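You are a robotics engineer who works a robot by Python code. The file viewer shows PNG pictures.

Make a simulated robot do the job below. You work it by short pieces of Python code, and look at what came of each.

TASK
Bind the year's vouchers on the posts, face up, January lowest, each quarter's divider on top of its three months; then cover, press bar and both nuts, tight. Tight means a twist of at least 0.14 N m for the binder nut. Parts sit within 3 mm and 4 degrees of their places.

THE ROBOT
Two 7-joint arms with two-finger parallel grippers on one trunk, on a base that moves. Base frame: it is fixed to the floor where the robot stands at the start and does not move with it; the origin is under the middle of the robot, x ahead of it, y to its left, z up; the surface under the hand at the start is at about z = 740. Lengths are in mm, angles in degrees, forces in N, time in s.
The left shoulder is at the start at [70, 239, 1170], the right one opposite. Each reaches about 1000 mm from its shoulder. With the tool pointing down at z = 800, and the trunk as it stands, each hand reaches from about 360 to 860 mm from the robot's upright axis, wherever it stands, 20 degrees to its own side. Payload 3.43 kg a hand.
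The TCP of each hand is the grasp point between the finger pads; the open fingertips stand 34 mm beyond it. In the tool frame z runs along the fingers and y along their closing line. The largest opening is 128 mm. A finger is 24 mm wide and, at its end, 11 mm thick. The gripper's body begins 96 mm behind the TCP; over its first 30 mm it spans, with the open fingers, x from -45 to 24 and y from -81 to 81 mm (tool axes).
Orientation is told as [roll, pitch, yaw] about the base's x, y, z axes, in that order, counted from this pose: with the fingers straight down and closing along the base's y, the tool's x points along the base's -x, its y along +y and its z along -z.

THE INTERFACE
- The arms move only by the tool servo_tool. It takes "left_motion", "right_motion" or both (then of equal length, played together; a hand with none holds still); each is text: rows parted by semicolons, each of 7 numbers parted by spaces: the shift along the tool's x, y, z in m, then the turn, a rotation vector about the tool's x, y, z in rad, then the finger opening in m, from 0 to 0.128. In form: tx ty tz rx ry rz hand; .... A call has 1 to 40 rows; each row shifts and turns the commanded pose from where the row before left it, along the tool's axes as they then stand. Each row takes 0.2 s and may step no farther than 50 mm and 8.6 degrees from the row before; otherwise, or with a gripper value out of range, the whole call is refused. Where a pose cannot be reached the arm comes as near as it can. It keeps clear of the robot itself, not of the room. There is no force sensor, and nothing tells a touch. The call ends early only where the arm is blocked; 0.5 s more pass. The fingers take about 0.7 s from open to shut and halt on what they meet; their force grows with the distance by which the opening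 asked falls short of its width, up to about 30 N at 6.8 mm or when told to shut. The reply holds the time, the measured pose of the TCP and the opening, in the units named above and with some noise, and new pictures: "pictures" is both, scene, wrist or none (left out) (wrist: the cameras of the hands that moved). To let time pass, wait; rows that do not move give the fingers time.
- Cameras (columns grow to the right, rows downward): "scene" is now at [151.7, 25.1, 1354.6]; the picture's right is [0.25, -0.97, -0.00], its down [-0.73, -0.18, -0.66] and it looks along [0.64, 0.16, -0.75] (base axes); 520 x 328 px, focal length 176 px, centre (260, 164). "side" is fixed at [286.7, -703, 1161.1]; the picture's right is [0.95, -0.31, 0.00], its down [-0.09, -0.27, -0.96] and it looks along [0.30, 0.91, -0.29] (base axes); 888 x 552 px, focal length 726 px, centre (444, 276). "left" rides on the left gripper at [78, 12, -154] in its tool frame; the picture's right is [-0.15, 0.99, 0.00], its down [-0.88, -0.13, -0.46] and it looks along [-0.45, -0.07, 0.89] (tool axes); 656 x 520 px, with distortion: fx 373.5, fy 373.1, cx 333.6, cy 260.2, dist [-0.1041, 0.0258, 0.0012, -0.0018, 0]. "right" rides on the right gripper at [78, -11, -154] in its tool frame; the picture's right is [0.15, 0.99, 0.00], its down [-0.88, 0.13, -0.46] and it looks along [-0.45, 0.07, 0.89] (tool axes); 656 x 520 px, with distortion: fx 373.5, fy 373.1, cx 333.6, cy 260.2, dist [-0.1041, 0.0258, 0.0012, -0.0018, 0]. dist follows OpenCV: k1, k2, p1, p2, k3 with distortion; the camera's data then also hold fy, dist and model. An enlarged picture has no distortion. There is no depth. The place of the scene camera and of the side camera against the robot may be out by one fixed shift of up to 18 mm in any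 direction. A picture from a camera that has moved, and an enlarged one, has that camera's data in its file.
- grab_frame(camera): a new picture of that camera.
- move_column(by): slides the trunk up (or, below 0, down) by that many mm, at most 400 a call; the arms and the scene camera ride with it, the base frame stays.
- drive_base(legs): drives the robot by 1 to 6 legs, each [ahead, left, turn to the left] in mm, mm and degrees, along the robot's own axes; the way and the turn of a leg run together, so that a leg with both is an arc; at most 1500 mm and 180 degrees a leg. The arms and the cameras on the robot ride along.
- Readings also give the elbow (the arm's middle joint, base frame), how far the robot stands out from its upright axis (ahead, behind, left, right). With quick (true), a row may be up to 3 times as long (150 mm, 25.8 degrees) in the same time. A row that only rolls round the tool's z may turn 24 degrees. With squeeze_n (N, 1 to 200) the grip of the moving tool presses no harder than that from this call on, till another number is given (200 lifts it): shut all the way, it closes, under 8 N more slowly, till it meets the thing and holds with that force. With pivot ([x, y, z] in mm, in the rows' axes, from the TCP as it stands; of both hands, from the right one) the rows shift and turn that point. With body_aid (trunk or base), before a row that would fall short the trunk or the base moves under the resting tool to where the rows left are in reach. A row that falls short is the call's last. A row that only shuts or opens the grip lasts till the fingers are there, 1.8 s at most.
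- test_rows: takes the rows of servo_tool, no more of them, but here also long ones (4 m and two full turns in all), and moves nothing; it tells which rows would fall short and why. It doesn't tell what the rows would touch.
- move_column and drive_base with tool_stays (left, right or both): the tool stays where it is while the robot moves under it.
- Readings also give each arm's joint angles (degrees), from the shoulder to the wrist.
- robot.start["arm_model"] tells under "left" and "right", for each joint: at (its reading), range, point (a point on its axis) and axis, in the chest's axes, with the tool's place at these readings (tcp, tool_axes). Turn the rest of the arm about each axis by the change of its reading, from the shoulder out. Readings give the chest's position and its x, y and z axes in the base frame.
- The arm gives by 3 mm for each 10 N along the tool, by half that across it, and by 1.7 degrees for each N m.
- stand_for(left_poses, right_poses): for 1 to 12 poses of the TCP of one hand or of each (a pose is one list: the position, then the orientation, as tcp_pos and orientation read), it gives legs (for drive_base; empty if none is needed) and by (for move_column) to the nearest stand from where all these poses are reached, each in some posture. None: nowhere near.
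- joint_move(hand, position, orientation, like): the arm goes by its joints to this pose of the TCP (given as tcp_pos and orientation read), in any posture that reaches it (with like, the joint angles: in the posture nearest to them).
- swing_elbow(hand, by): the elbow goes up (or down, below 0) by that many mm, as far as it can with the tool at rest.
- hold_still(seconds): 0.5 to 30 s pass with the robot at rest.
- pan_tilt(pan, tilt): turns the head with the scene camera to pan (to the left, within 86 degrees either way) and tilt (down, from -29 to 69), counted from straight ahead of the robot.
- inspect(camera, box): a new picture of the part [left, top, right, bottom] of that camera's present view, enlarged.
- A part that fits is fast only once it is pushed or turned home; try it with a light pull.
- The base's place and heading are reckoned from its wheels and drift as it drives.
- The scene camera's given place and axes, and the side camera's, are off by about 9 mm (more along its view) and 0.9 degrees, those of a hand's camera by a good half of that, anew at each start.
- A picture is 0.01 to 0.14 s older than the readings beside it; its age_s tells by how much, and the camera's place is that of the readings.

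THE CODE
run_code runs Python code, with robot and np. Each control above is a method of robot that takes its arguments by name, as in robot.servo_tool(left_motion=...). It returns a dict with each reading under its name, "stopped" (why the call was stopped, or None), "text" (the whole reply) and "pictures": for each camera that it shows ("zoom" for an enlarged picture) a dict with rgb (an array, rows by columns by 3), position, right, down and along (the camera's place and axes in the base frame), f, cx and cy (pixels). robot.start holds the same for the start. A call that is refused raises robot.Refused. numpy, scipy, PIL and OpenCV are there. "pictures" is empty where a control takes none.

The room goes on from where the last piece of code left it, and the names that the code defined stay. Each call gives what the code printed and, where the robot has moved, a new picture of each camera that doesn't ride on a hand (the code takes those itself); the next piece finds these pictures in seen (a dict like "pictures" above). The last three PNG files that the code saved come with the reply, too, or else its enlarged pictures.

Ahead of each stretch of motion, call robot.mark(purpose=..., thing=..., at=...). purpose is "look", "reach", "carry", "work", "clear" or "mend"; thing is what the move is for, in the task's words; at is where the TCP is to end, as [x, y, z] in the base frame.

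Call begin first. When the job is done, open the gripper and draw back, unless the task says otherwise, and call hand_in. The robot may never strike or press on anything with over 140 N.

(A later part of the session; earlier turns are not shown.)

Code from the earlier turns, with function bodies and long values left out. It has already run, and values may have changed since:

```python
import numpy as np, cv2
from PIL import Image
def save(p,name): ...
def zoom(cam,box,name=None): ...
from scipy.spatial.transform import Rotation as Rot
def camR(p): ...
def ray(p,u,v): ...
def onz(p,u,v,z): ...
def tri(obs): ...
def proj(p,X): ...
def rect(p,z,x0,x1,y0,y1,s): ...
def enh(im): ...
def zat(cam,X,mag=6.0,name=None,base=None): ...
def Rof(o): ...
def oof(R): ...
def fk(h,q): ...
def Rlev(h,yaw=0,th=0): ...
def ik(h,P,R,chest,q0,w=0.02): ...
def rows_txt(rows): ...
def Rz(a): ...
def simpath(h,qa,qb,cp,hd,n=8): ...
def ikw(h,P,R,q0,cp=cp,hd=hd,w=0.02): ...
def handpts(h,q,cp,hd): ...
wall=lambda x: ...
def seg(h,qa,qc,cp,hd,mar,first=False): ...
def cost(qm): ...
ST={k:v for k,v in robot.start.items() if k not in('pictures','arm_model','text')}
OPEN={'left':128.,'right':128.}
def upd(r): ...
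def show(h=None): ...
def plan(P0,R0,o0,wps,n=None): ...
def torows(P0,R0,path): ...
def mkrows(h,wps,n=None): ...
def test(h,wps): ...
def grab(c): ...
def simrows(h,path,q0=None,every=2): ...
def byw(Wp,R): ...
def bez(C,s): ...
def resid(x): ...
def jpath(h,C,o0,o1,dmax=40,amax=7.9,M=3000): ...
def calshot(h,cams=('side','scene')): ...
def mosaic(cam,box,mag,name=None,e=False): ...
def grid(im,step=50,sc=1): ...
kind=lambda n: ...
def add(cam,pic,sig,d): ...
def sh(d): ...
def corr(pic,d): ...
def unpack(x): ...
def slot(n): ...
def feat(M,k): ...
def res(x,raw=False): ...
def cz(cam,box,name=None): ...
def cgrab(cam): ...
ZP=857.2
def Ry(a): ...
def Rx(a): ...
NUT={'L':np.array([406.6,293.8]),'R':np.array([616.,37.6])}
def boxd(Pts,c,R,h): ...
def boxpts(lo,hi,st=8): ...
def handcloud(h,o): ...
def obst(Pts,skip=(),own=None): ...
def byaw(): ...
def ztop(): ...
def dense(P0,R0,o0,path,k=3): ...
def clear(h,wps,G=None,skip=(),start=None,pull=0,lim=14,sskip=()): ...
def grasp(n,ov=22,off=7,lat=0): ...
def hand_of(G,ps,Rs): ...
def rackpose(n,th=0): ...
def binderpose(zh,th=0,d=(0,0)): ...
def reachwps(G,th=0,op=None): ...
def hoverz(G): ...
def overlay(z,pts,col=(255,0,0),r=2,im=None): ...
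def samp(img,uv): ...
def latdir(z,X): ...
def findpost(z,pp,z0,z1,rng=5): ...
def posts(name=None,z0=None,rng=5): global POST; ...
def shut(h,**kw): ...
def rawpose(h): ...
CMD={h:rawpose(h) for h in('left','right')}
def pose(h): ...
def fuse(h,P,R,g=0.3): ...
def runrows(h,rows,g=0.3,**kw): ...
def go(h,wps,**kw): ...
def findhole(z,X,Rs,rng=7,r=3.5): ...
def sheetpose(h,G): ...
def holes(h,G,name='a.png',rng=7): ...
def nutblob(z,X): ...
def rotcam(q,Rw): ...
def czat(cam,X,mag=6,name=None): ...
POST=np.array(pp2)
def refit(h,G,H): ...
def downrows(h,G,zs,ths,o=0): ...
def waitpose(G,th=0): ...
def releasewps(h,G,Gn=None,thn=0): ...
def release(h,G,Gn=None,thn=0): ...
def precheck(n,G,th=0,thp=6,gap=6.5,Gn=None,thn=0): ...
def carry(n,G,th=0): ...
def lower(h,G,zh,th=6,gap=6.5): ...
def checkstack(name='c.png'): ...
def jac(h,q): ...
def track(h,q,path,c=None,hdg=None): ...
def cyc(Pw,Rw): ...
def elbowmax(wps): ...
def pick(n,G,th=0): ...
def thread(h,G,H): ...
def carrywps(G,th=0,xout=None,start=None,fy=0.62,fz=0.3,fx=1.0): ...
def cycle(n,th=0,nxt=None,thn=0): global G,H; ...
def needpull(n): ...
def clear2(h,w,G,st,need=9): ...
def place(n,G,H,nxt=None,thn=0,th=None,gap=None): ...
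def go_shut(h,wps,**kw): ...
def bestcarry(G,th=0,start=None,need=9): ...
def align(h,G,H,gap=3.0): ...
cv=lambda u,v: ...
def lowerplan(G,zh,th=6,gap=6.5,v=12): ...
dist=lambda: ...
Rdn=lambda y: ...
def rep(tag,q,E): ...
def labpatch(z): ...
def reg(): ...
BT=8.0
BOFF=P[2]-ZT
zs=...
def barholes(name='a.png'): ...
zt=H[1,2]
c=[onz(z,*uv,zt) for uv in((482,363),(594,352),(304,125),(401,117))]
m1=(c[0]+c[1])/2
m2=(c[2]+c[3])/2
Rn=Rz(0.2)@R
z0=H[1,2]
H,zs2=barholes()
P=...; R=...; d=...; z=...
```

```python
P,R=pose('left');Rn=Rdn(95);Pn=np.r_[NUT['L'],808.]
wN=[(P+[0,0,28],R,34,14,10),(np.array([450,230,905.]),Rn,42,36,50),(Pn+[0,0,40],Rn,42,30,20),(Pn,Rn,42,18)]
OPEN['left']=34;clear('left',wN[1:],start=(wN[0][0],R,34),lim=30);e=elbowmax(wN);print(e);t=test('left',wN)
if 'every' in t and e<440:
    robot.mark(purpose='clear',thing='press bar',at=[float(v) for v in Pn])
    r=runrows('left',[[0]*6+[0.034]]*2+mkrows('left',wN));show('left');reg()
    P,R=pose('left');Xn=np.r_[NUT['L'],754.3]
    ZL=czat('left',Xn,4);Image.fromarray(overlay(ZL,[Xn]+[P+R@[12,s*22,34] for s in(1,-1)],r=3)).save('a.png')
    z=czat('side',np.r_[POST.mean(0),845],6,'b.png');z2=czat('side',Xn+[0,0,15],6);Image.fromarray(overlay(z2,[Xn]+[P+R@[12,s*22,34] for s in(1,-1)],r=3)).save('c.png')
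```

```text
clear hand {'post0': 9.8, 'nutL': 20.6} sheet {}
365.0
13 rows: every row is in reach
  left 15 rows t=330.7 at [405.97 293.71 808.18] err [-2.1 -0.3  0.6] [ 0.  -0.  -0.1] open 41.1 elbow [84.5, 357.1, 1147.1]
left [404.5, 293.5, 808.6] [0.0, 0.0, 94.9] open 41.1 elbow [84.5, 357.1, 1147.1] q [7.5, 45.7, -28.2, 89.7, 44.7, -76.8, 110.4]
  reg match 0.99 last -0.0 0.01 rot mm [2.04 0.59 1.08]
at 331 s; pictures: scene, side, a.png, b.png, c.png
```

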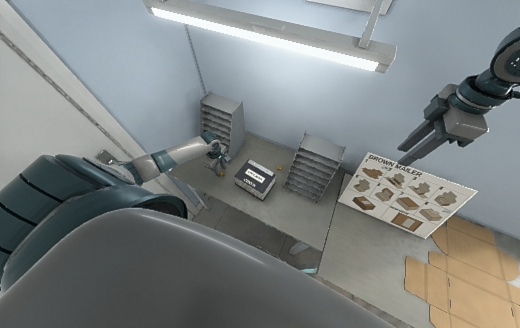

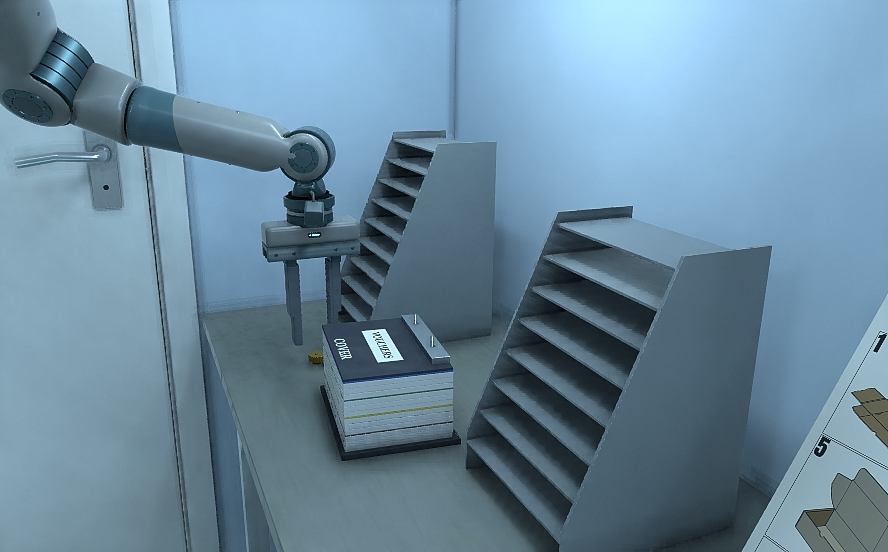

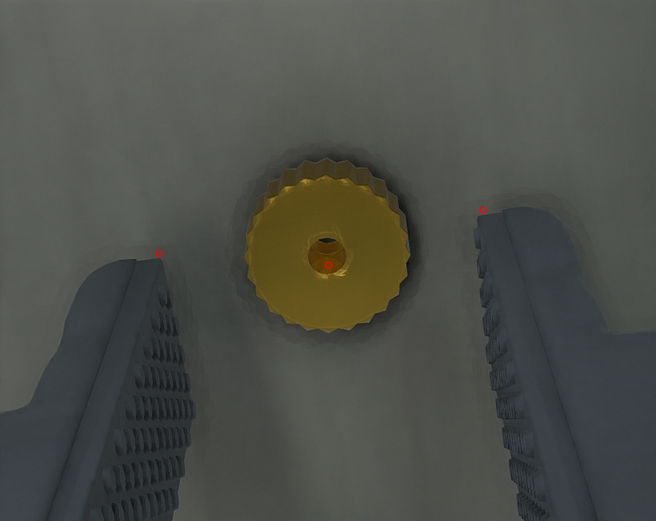

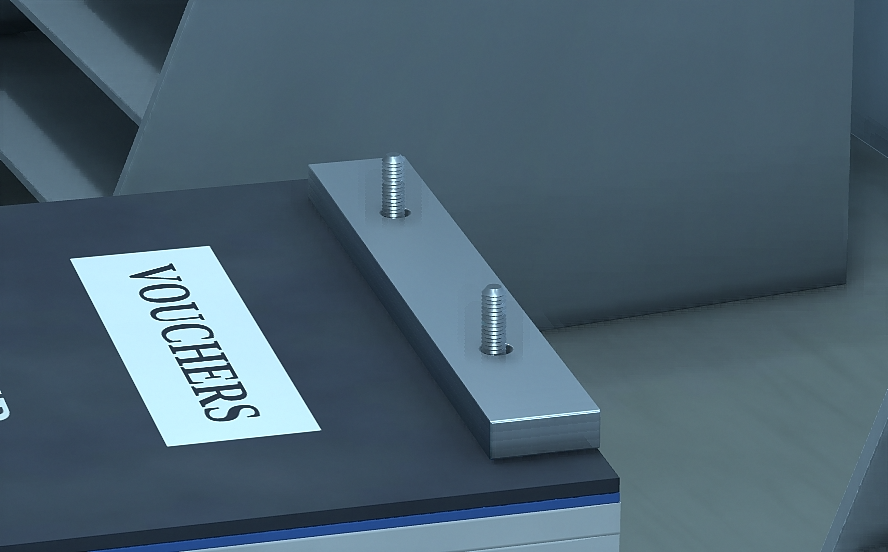

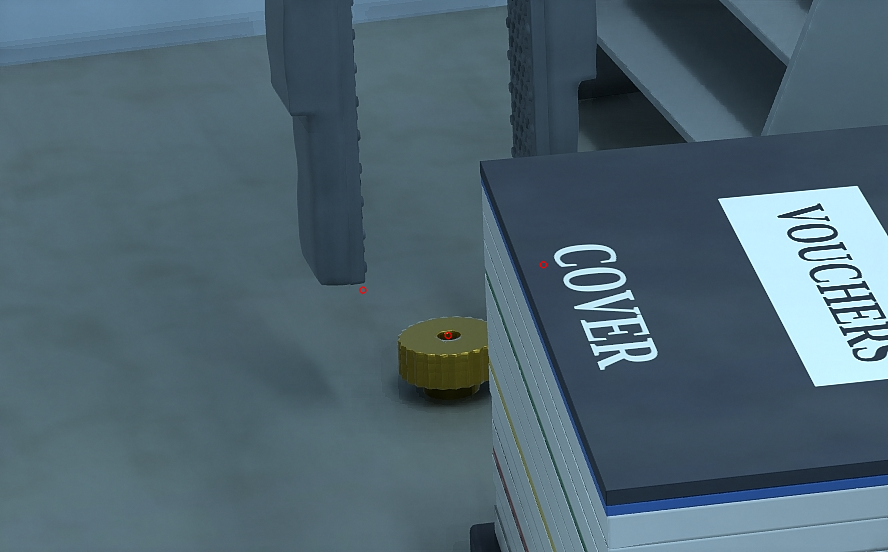

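```python
# the left camera's pose in the tool frame
Pr,Rr=rawpose('left');CT_p=Rr.T@(ZL['position']-Pr);CT_R=Rr.T@camR(ZL);print(CT_p)
def toolcam(z,p=None,R=None):
    q=dict(z);q['position']=CT_p if p is None else p;q['right'],q['down'],q['along']=(CT_R if R is None else R).T;return q
q=toolcam(ZL);rv=[]
for s,uv in((-1,(161,259)),(1,(478,214))):
    X=np.array([12,s*21.5,34.]);o_,d_=ray(q,*uv);t_=(X-o_)/np.linalg.norm(X-o_);rv.append(np.cross(d_,t_));print(proj(q,X),uv)
CT_R=Rot.from_rotvec(np.mean(rv,0)).as_matrix()@CT_R;q=toolcam(ZL)
def nuttop(z,X,name=None):
    """centre of the nut's hole in a picture"""
    c,s,off=findhole(z,X,np.eye(3),4,2.7);return c,s
print(onz(q,328,255.5,54.8),onz(q,247,256,54.8),onz(q,410,256,54.8),onz(q,329,332,54.8),onz(q,329,178,54.8))
off=onz(q,328.5,255,54.8)[:2];P,R=pose('left');d=R@np.r_[off,0];print('shift',d)
Pg=P+d+[0,0,-(54.8-24.0)]
robot.mark(purpose='reach',thing='left nut',at=[float(v) for v in Pg])
r=go_shut('left',[(Pg+[0,0,14],R,40,12),(Pg,R,40,7)])
ZL2=czat('left',pose('left')[0]+[0,0,-24],5,'a.png');z2=czat('side',Xn+[0,0,15],6,'b.png')
```

```text
[  75.58    9.9  -154.74]
[173.3  251.84] (161, 259)
[490.82 209.88] (478, 214)
[ 1.86 -0.1  54.8 ] [  3.45 -12.14  54.8 ] [ 0.1  12.07 54.8 ] [-10.42  -1.65  54.8 ] [13.66  1.68 54.8 ]
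shift [ 0.18 -1.92  0.  ]
  left 8 rows t=333.1 at [405.99 291.7  776.94] err [-0.55 -0.29 -1.48] [ 0.11 -0.09 -0.07] open 23.7 elbow [88.4, 340.6, 1132.2]
at 333 s; pictures: scene, side, a.png, b.png
```

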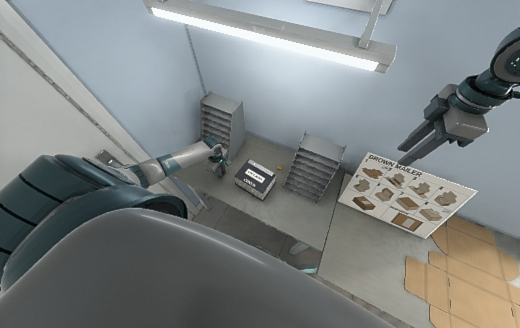

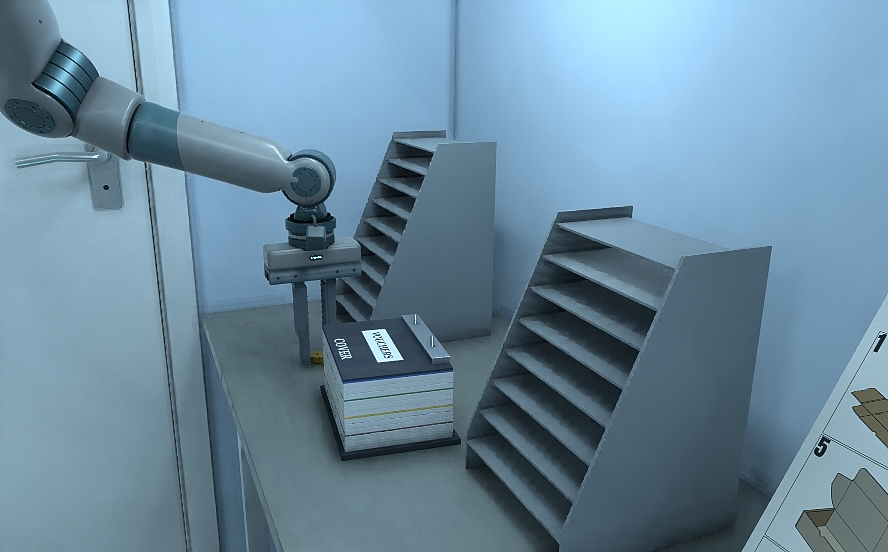

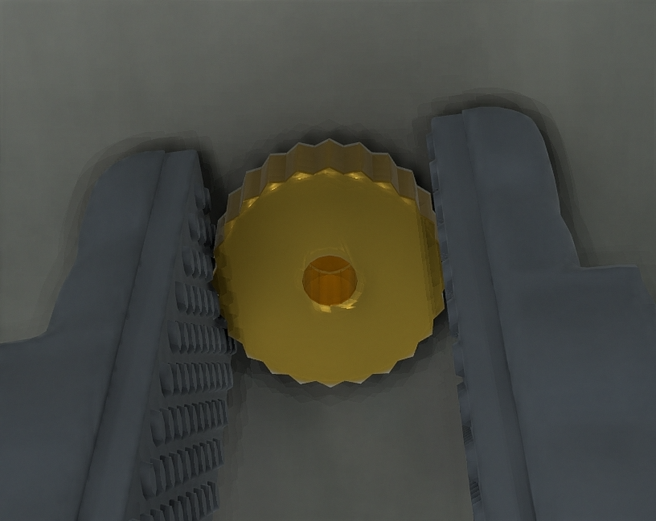

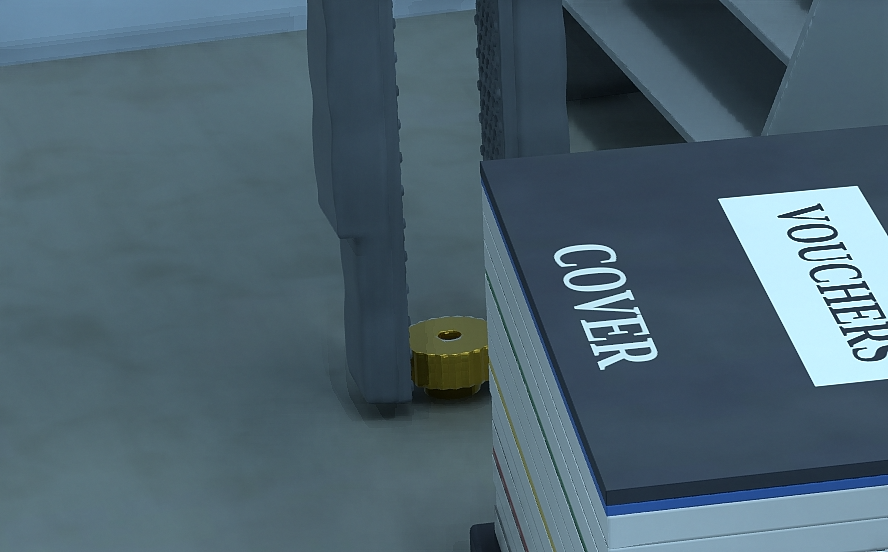

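```python
P,R=pose('left');o_,d_=ray(z2,411,402);Xc=np.r_[NUT['L']+[0.4,0],0]+R@[12,12.8,0];s_=np.linalg.norm(Xc[:2]-o_[:2])/np.linalg.norm(d_[:2]);tipz=(o_+d_*s_)[2];print('tip z',tipz)
NZ=34-(754.3-tipz);q=toolcam(ZL2);NOFF=onz(q,329.5,279,NZ);print('nut top in tool',NOFF,'dia',np.linalg.norm(onz(q,329,386,NZ)-onz(q,329,170,NZ)))
NB=NZ+13.5
ODO=np.array([0.5,-1.5,0])
def tonut(i,via):
    P,R=pose('left');Rp=Rdn(90+byaw());Ph=np.r_[POST[i],ZP+6]-Rp@[NOFF[0],NOFF[1],NB]+ODO
    return [(P+[0,0,30],R,0,16,10),(np.array(via,float),Rp,0,34,50),(Ph+[0,0,14],Rp,0,26,6),(Ph,Rp,0,7)]
w=tonut(0,[420,275,915]);clear('left',w,lim=30);e=elbowmax(w);t=test('left',w);print(e)
def nutviews(i):
    X=np.r_[POST[i],ZP+3];z=czat('side',X);u,v=proj(z,X).astype(int);Image.fromarray(grid(z['rgb'][v-110:v+90,u-150:u+150],sc=3)).save('a.png')
    zl=czat('left',np.r_[POST.mean(0)+[0,-12 if i==0 else 0],850],1.8,'b.png');return z,(u-150,v-110),zl
if 'every' in t and e<440:
    robot.mark(purpose='carry',thing='left nut',at=[float(v) for v in w[-1][0]-[0,0,7]])
    r=go('left',w);show('left');zS,uv0,zH=nutviews(0)
```

```text
tip z 743.6170304603047
nut top in tool [-0.39 -0.04 23.32] dia 24.503154411565536
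  clear hand {'table': 5.1, 'post0': 8.8, 'nutL': 0.0} sheet {}
15 rows: every row is in reach
374.0
  left 15 rows t=336.7 at [515.12 140.87 900.37] err [0.11 0.9  1.18] [-0.09  0.2  -0.09] open 23.7 elbow [206.3, 285.0, 1122.8]
left [515.2, 141.5, 901.2] [0.2, 0.1, 88.5] open 23.7 elbow [206.3, 285.0, 1122.8] q [26.0, 32.8, -37.0, 94.1, 41.0, -96.3, 117.4]
at 337 s; pictures: scene, side, a.png, b.png
```

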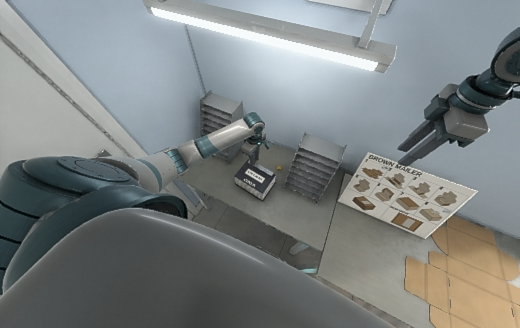

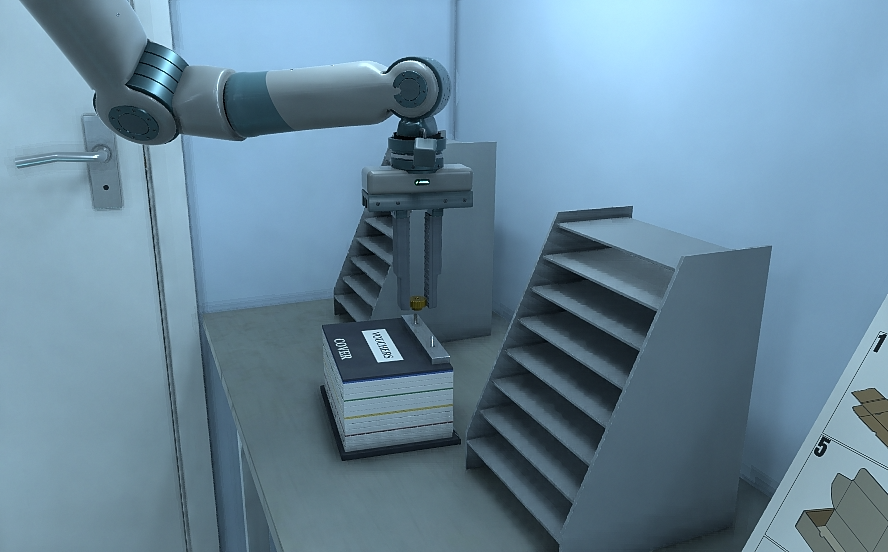

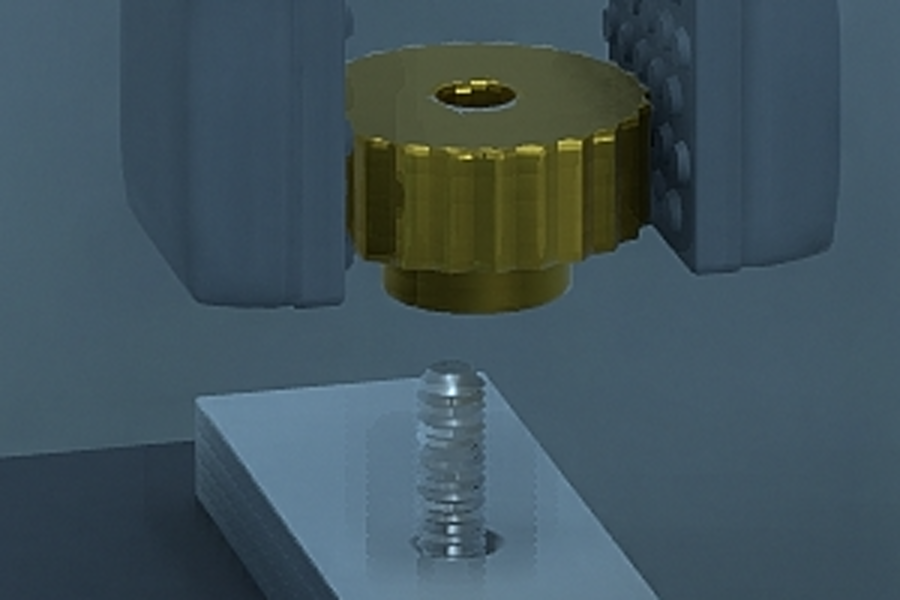

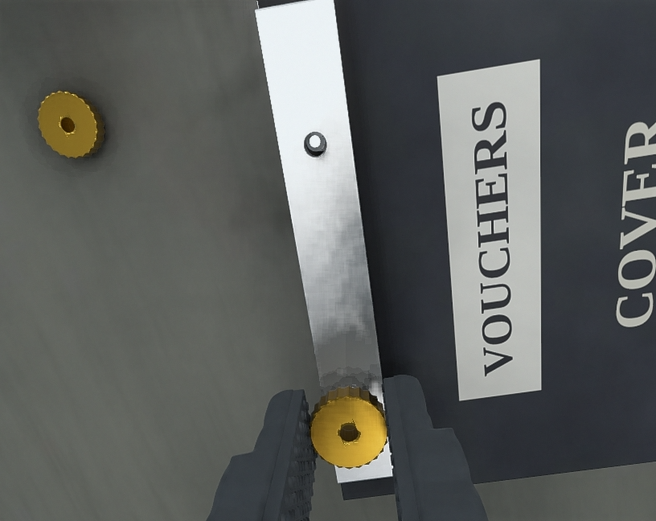

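```python
q=toolcam(zH);zt_=NB+6.0
print('right tip',onz(q,314.5,141.5,zt_),'right hole',onz(q,315,144,zt_+13.3),'nut',onz(q,348.5,430,NZ))
print('bar corners',[onz(q,*uv,zt_+13.3) for uv in((256,10),(333,-1),(338,483),(393,477))])
print('side dir',latdir(zS,POST[0]),'tool x',pose('left')[1][:,0],'tool y',pose('left')[1][:,1])
reg();z=czat('scene',np.r_[POST[0],865]);u,v=proj(z,np.r_[POST[0],865]).astype(int);Image.fromarray(grid(z['rgb'][v-60:v+60,u-80:u+80],sc=5)).save('c.png')
```

```text
right tip [80.2   1.46 42.82] right hole [79.84  0.94 56.12] nut [ 0.53 -0.   23.32]
bar corners [array([114.28,  -9.89,  56.12]), array([113.88,  11.46,  56.12]), array([-34.44,  -8.79,  56.12]), array([-34.78,  12.26,  56.12])]
side dir [ 0.96 -0.27] tool x [-0.03 -1.    0.  ] tool y [-1.    0.03  0.  ]
  reg match 0.99 last -0.0 0.0 rot mm [2.07 0.62 1.09]
at 337 s; pictures: c.png
```

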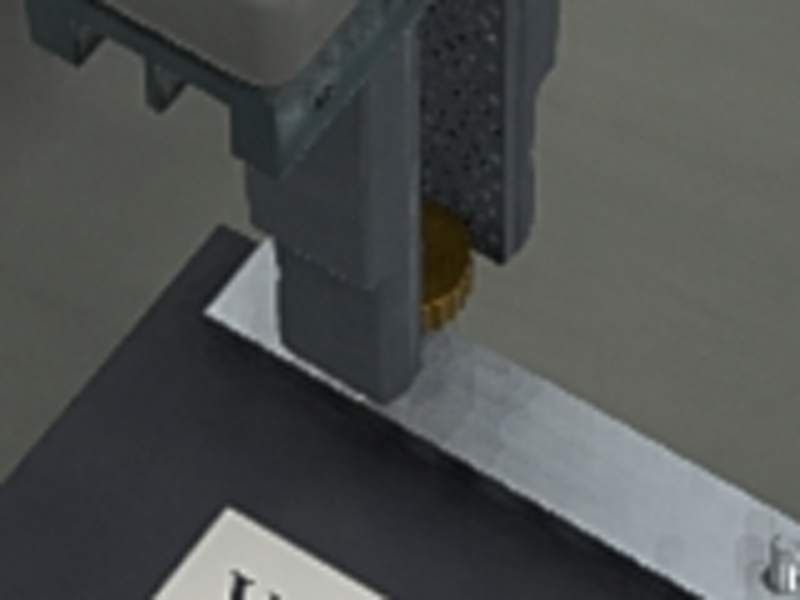

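```python
P,R=pose('left');d=np.array([-1.6,-0.2,0])
r=runrows('left',torows(P,R,[(P+d+[0,0,-1.5],R,0),(P+d+[0,0,-4],R,0)]),g=0);zS,uv0,zH=nutviews(0)
q=toolcam(zH);zz=czat('left',np.r_[POST[1],ZP],6,'c.png');ZRT=zz
```

```text
left 2 rows t=337.5 at [513.52 140.67 896.37] err [0.78 0.43 0.23] [-0.07  0.14 -0.07] open 23.7 elbow [204.8, 283.8, 1127.7]
at 338 s; pictures: scene, side, a.png, b.png, c.png
```

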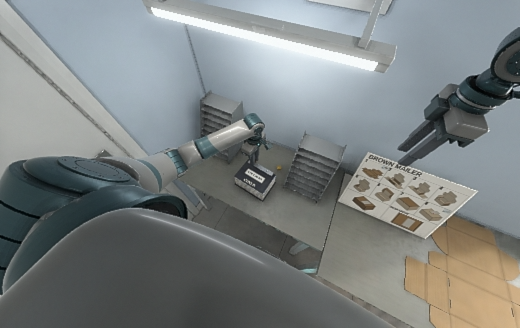

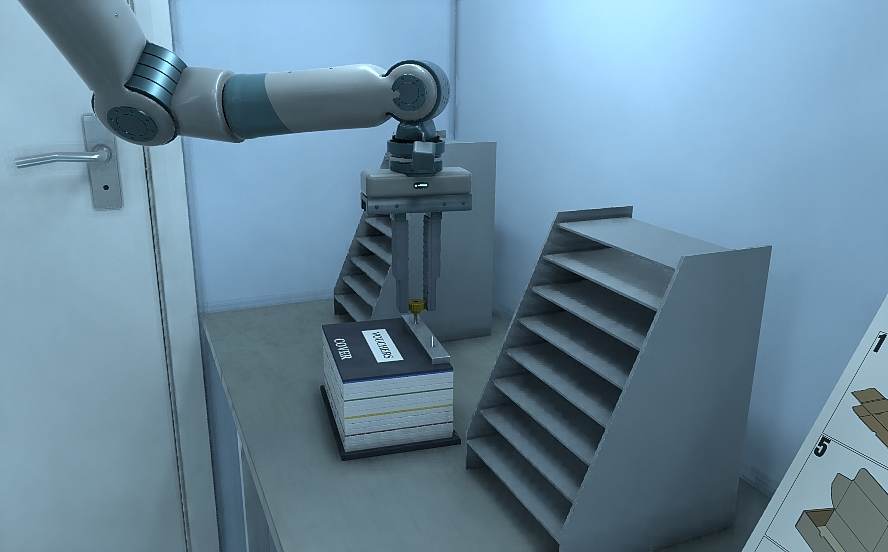

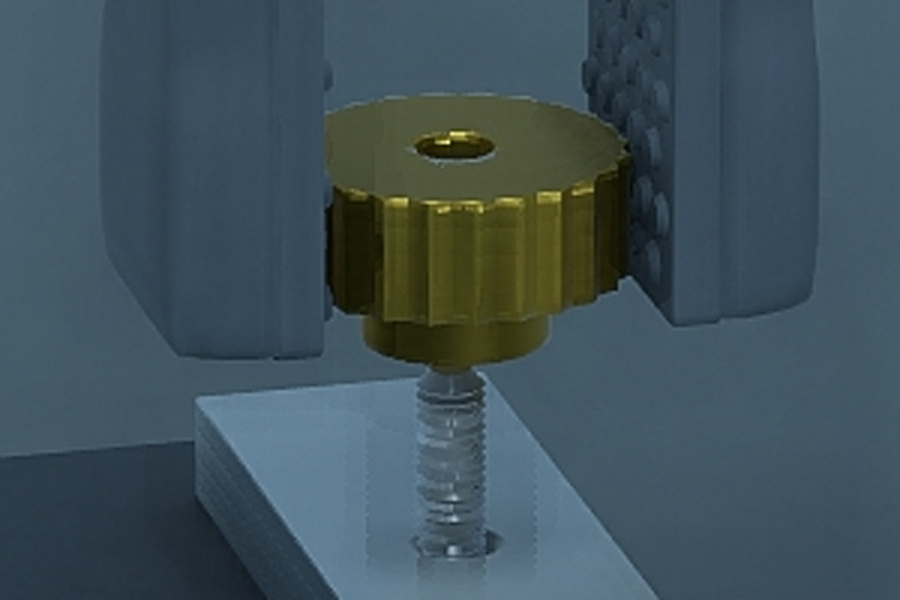

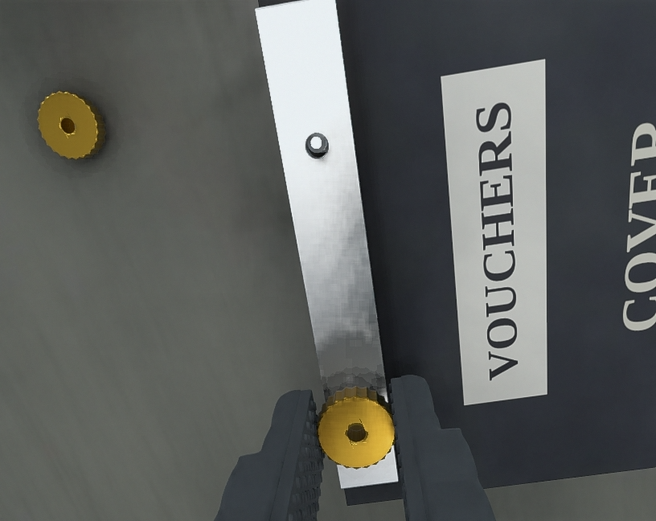

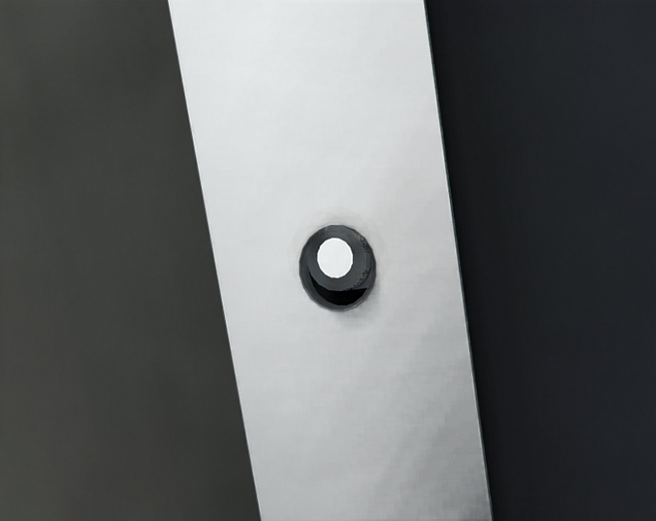

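```python
print(onz(toolcam(ZRT),335,258,NB+2.2))
P,R=pose('left');d=np.array([-0.3,0,0])
r=runrows('left',torows(P,R,[(P+d+[0,0,-k],R,0) for k in(2,4,6)]),g=0);zS,uv0,zH=nutviews(0)
```

```text
[80.12 -0.04 39.02]
  left 3 rows t=338.6 at [513.22 140.67 890.37] err [-0.22 -0.17 -0.17] [-0.07  0.14 -0.07] open 23.7 elbow [202.0, 283.0, 1123.6]
at 339 s; pictures: scene, side, a.png, b.png
```

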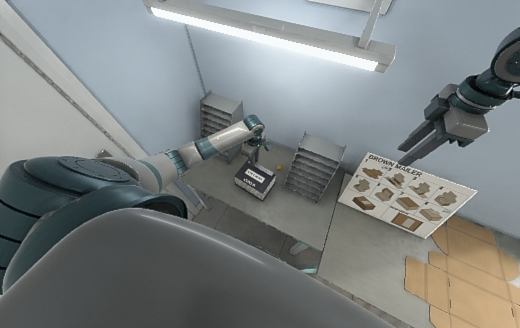

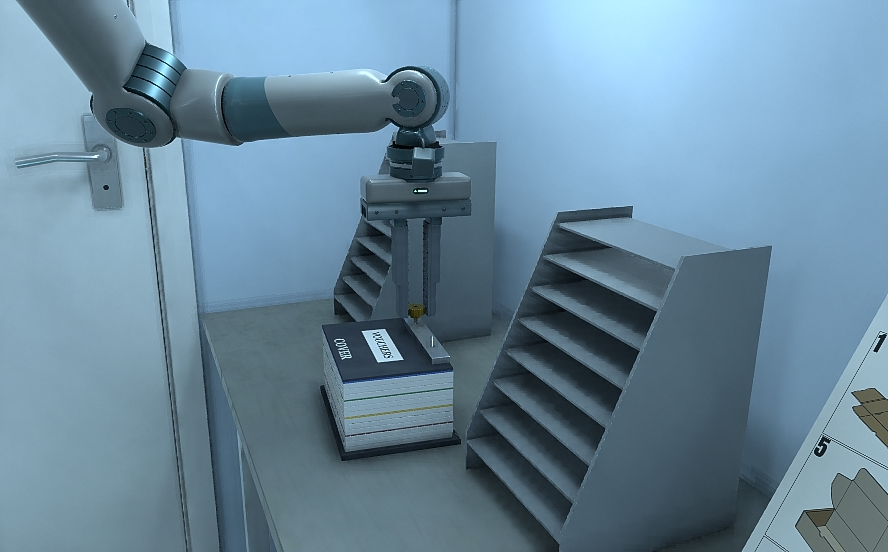

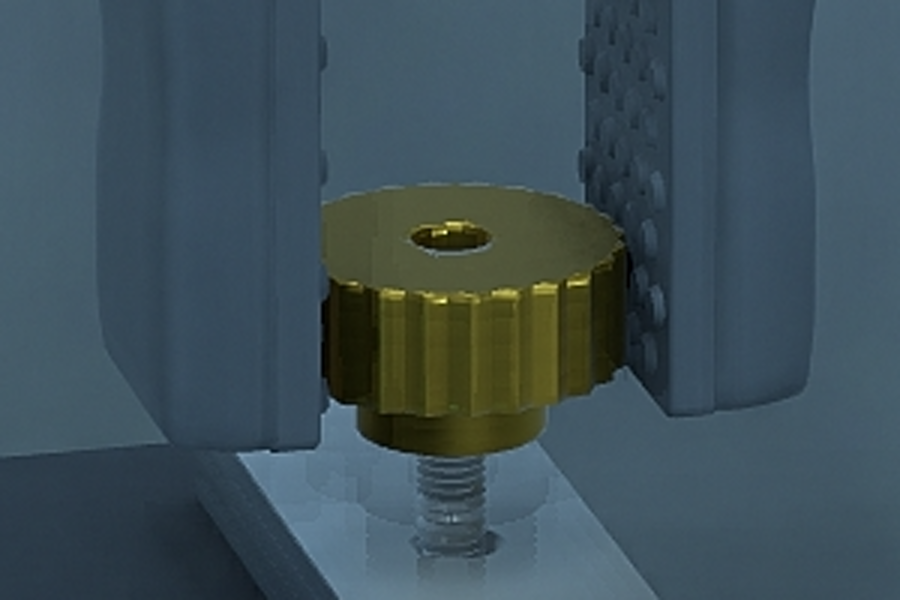

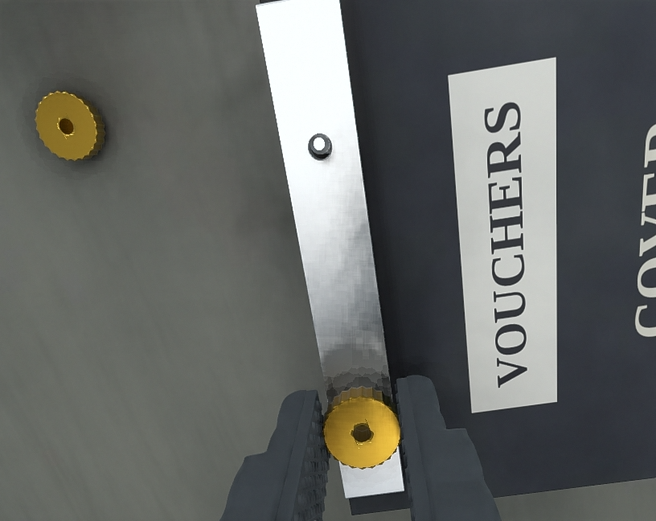

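```python
def nutz(i,zguess,name=None):
    """height of the nut's top, from its hole in the side camera"""
    X=np.r_[POST[i],zguess];z=czat('side',X-[0,0,8]);c,s,_=findhole(z,X,np.eye(3),5,2.9);o_,d_=ray(z,*c);t=np.linalg.norm(POST[i]-o_[:2])/np.linalg.norm(d_[:2]);Y=o_+d_*t
    return Y[2],latdir(z,POST[i])@(Y[:2]-POST[i]),s
print(nutz(0,866))
P,R=pose('left')
r=runrows('left',torows(P,R,[(P+[0,0,-k],R,0) for k in(2,4,5.5)]),g=0);zS,uv0,zH=nutviews(0);print(nutz(0,863))
```

```text
(np.float64(867.2424956749821), np.float64(0.07791064202149288), np.float64(0.5136204158888187))
  left 3 rows t=339.5 at [513.22 140.67 884.87] err [ 1.48 -1.67  1.43] [-0.07  0.14 -0.07] open 23.7 elbow [204.8, 281.2, 1122.5]
(np.float64(862.894083999475), np.float64(0.021562139084178644), np.float64(0.4706720257275434))
at 340 s; pictures: scene, side, a.png, b.png
```

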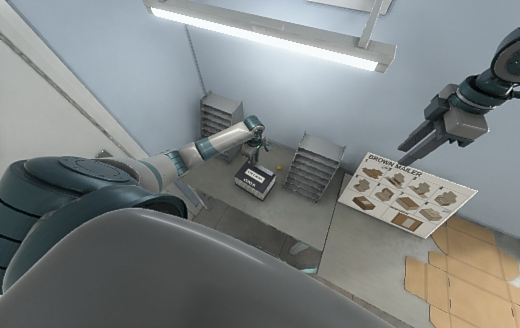

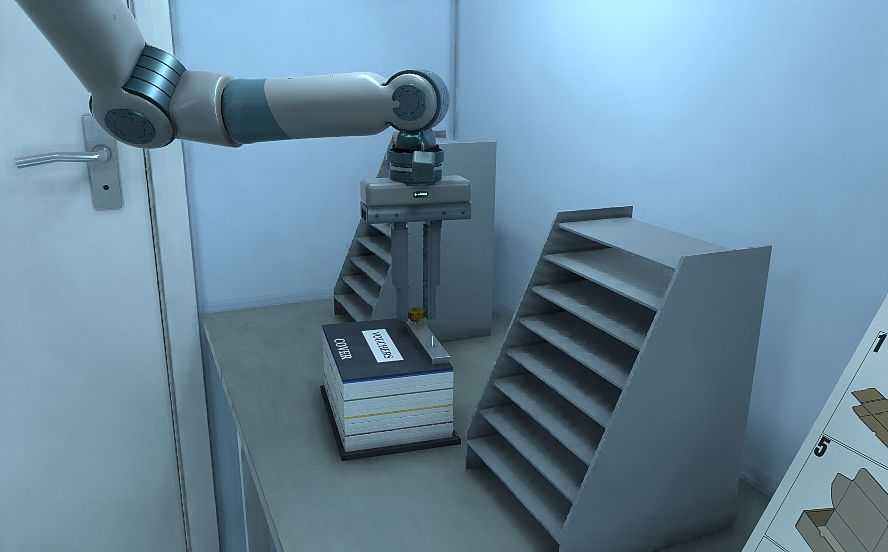

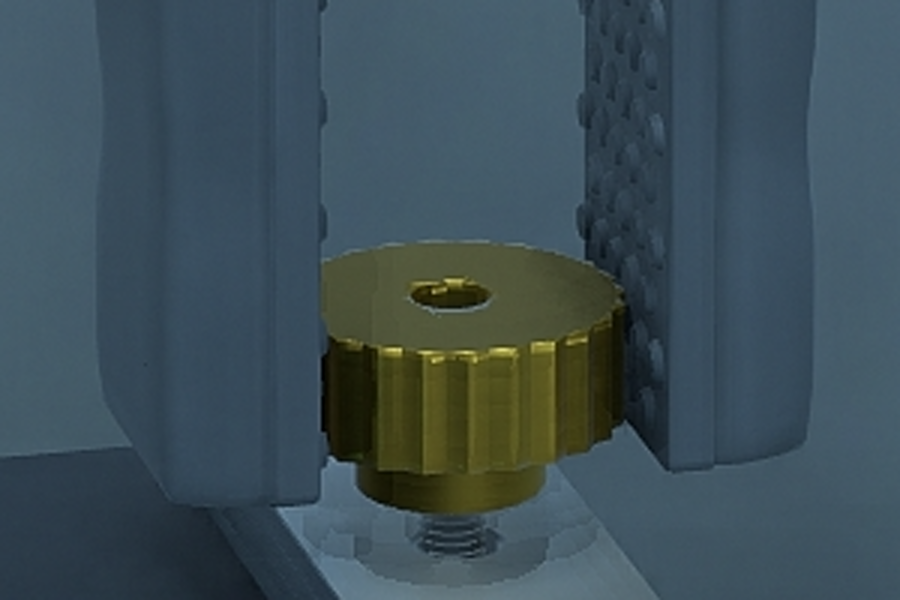

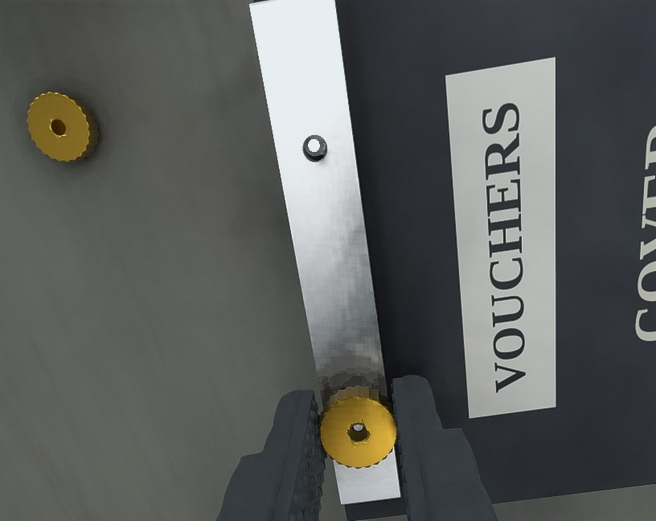

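```python
import inspect as _i
print(CMD, OPEN)
show('left')
print(ST.keys())
nutviews(0)
```

```text
{'left': (array([513.22, 140.67, 884.87]), array([[-0.03, -1.  , -0.  ],
       [-1.  ,  0.03, -0.  ],
       [ 0.  ,  0.  , -1.  ]])), 'right': (array([ 542.8, -328.3, 1280.6]), array([[ 0.17, -0.98, -0.  ],
       [-0.98, -0.17,  0.  ],
       [-0.  ,  0.  , -1.  ]]))} {'left': 0, 'right': 40.0}
left [514.7, 139.0, 886.3] [0.2, 0.1, 88.5] open 23.7 elbow [204.8, 281.2, 1122.5] q [25.3, 32.2, -37.3, 92.4, 40.1, -94.6, 116.7]
dict_keys(['stopped', 'time', 'left_tcp_pos', 'left_orientation', 'left_opening', 'left_joint angles', 'left_elbow', 'right_tcp_pos', 'right_orientation', 'right_opening', 'right_joint angles', 'right_elbow', 'trunk travel left (down, up)', 'robot x, y, heading', 'stands out', 'chest position', 'chest axes', 'head pan, tilt', 'left hand out of reach, approached as far as the arm can', "left joints allow a turn about the tool's z of", "right joints allow a turn about the tool's z of"])
at 340 s; pictures: a.png, b.png
```

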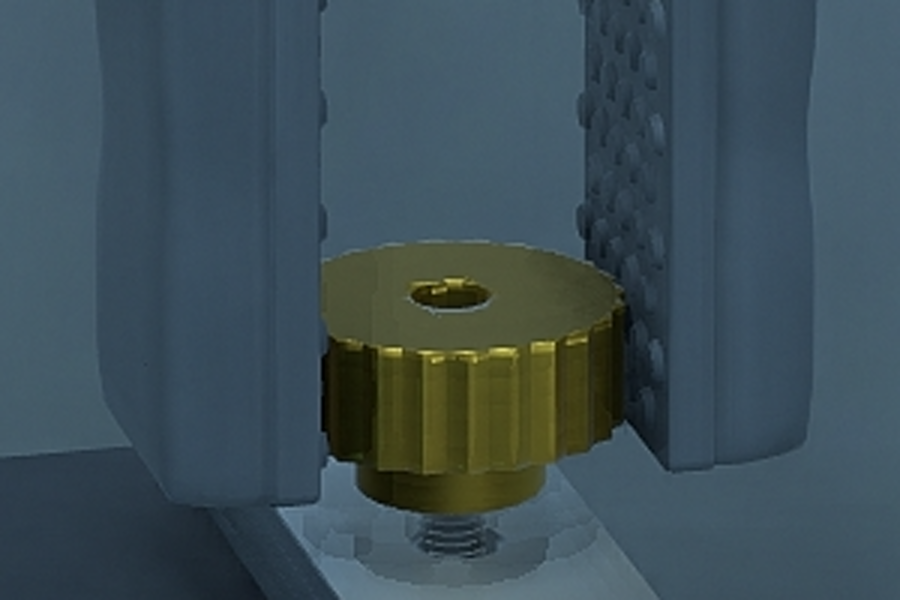

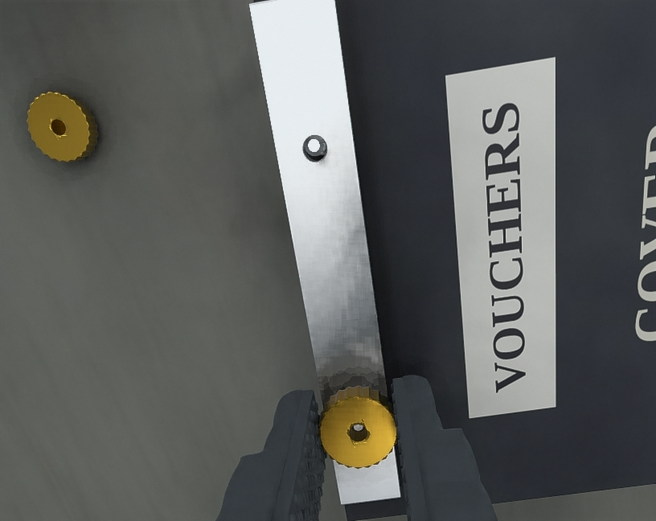

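```python
print(ST["left joints allow a turn about the tool's z of"])
P,R=pose('left')
wps=[(P,R@Rz(a),0,30,0) for a in (60,120,180,240,285)]
try: print(clear('left',wps)); print(elbowmax(wps))
except Exception as e: print('e',e)
def roll(deg,dz=0,step=16,o=0):
    if dz:
        n=int(np.ceil(abs(deg)/8.5)); return [[0,0,dz/1000/n,0,0,np.radians(deg)/n,o/1000] for _ in range(n)]
    n=int(np.ceil(abs(deg)/step)); return [[0,0,0,0,0,np.radians(deg)/n,o/1000] for _ in range(n)]
r=robot.test_rows(left_motion=rows_txt(roll(285)));print(r['text'])
print(nutz(0,863))
```

```text
[310.0, -100.0]
  clear hand {'post0': 0.0} sheet {}
0.0
350.0
every row is in reach
(np.float64(862.8928272155039), np.float64(0.020544047553009658), np.float64(0.4724501567818301))
at 340 s; pictures: scene, side, 900_zoom.png
```

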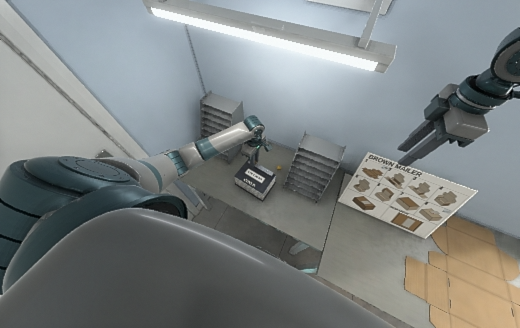

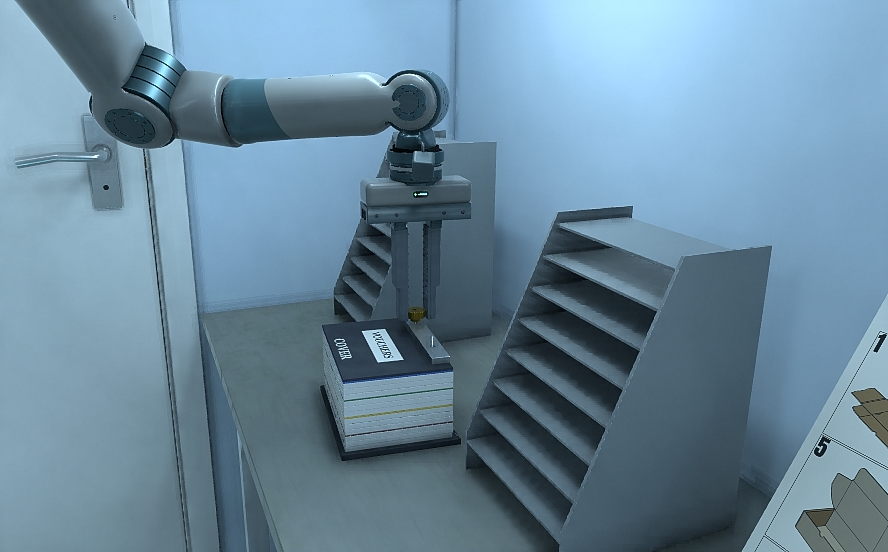

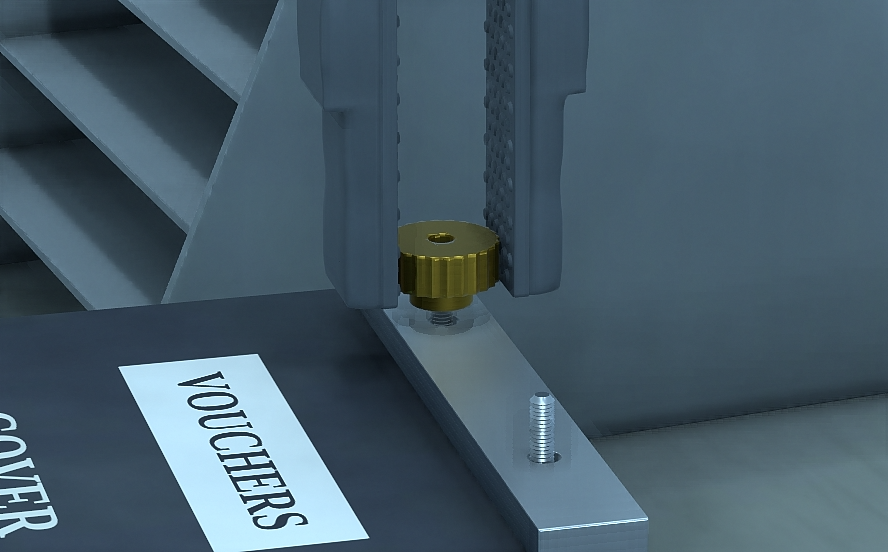

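```python
P,R=pose('left')
robot.mark(purpose='work',thing='left binder nut: screw it down',at=[float(x) for x in P-[0,0,1]])
runrows('left',roll(180,1.0),g=0)
show('left');print(nutz(0,862))
z,o,zl=nutviews(0)
```

```text
left 22 rows t=344.4 at [513.22 140.67 883.87] err [0.88 2.33 0.63] [0.23 0.14 0.53] open 23.3 elbow [261.9, 345.6, 1222.3]
left [514.1, 143.0, 884.5] [-0.2, 0.2, -90.9] open 23.3 elbow [261.9, 345.6, 1222.3] q [45.5, 43.4, -73.7, 92.3, 57.5, -76.2, -46.8]
(np.float64(862.5268012811924), np.float64(0.13946550166649022), np.float64(0.5218778208076629))
at 344 s; pictures: scene, side, a.png, b.png
```

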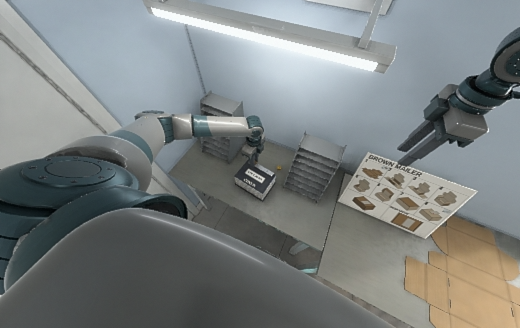

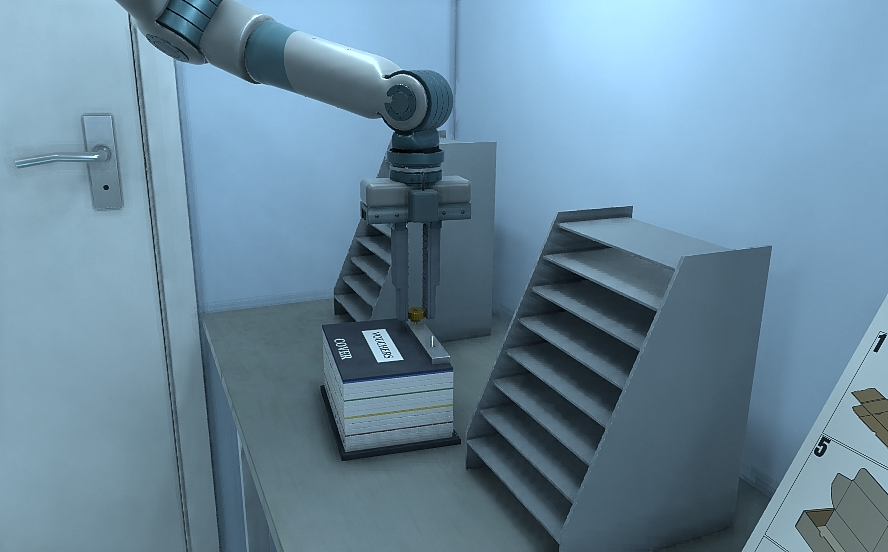

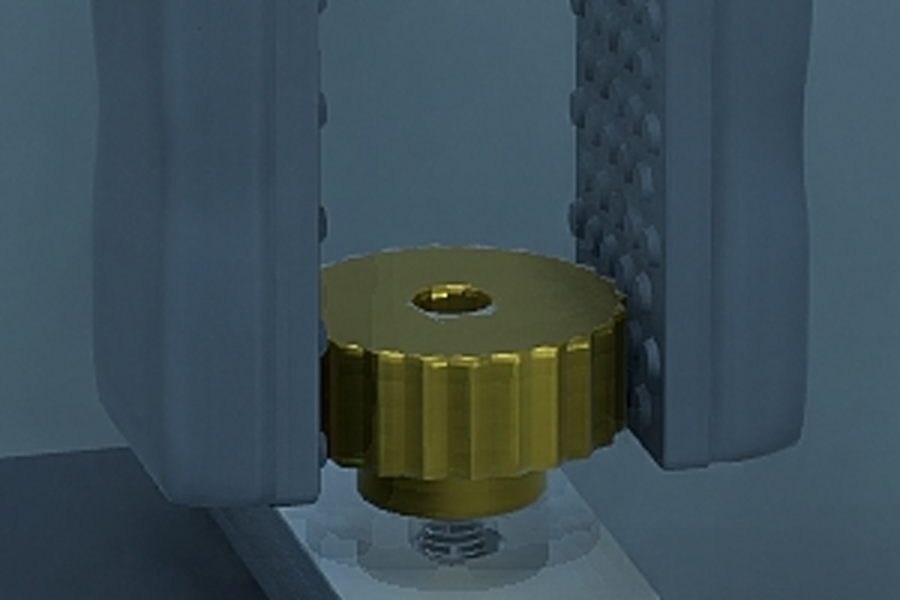

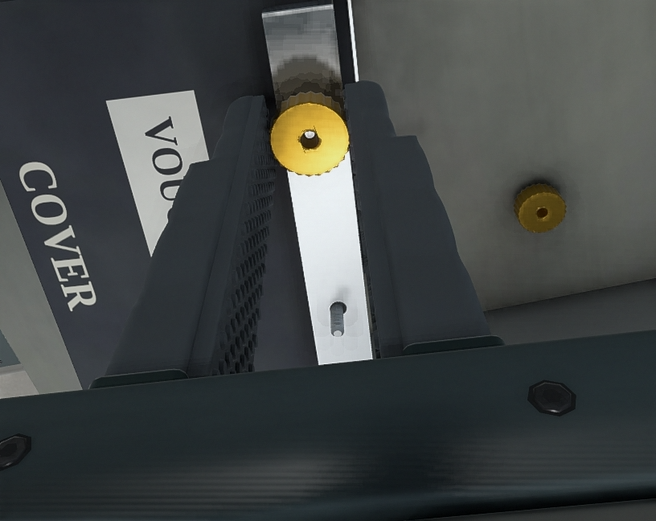

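```python
print(ST["left joints allow a turn about the tool's z of"])
P,R=pose('left')
robot.mark(purpose='work',thing='left binder nut: screw it down',at=[float(x) for x in P-[0,0,0.3]])
runrows('left',roll(110,step=22),g=0)
show('left');print(ST["left joints allow a turn about the tool's z of"])
z,o,zl=nutviews(0)
```

```text
[130.0, -280.0]
  left 5 rows t=346.0 at [513.22 140.67 883.87] err [ 2.18 -0.37  2.03] [ 0.25 -0.04  0.13] open 23.3 elbow [292.9, 353.1, 1267.9]
left [515.4, 140.3, 885.9] [-0.2, -0.1, 158.7] open 23.3 elbow [292.9, 353.1, 1267.9] q [56.9, 44.4, -91.6, 92.6, 63.3, -67.3, -151.4]
[20.0, -360.0]
at 346 s; pictures: scene, side, a.png, b.png
```

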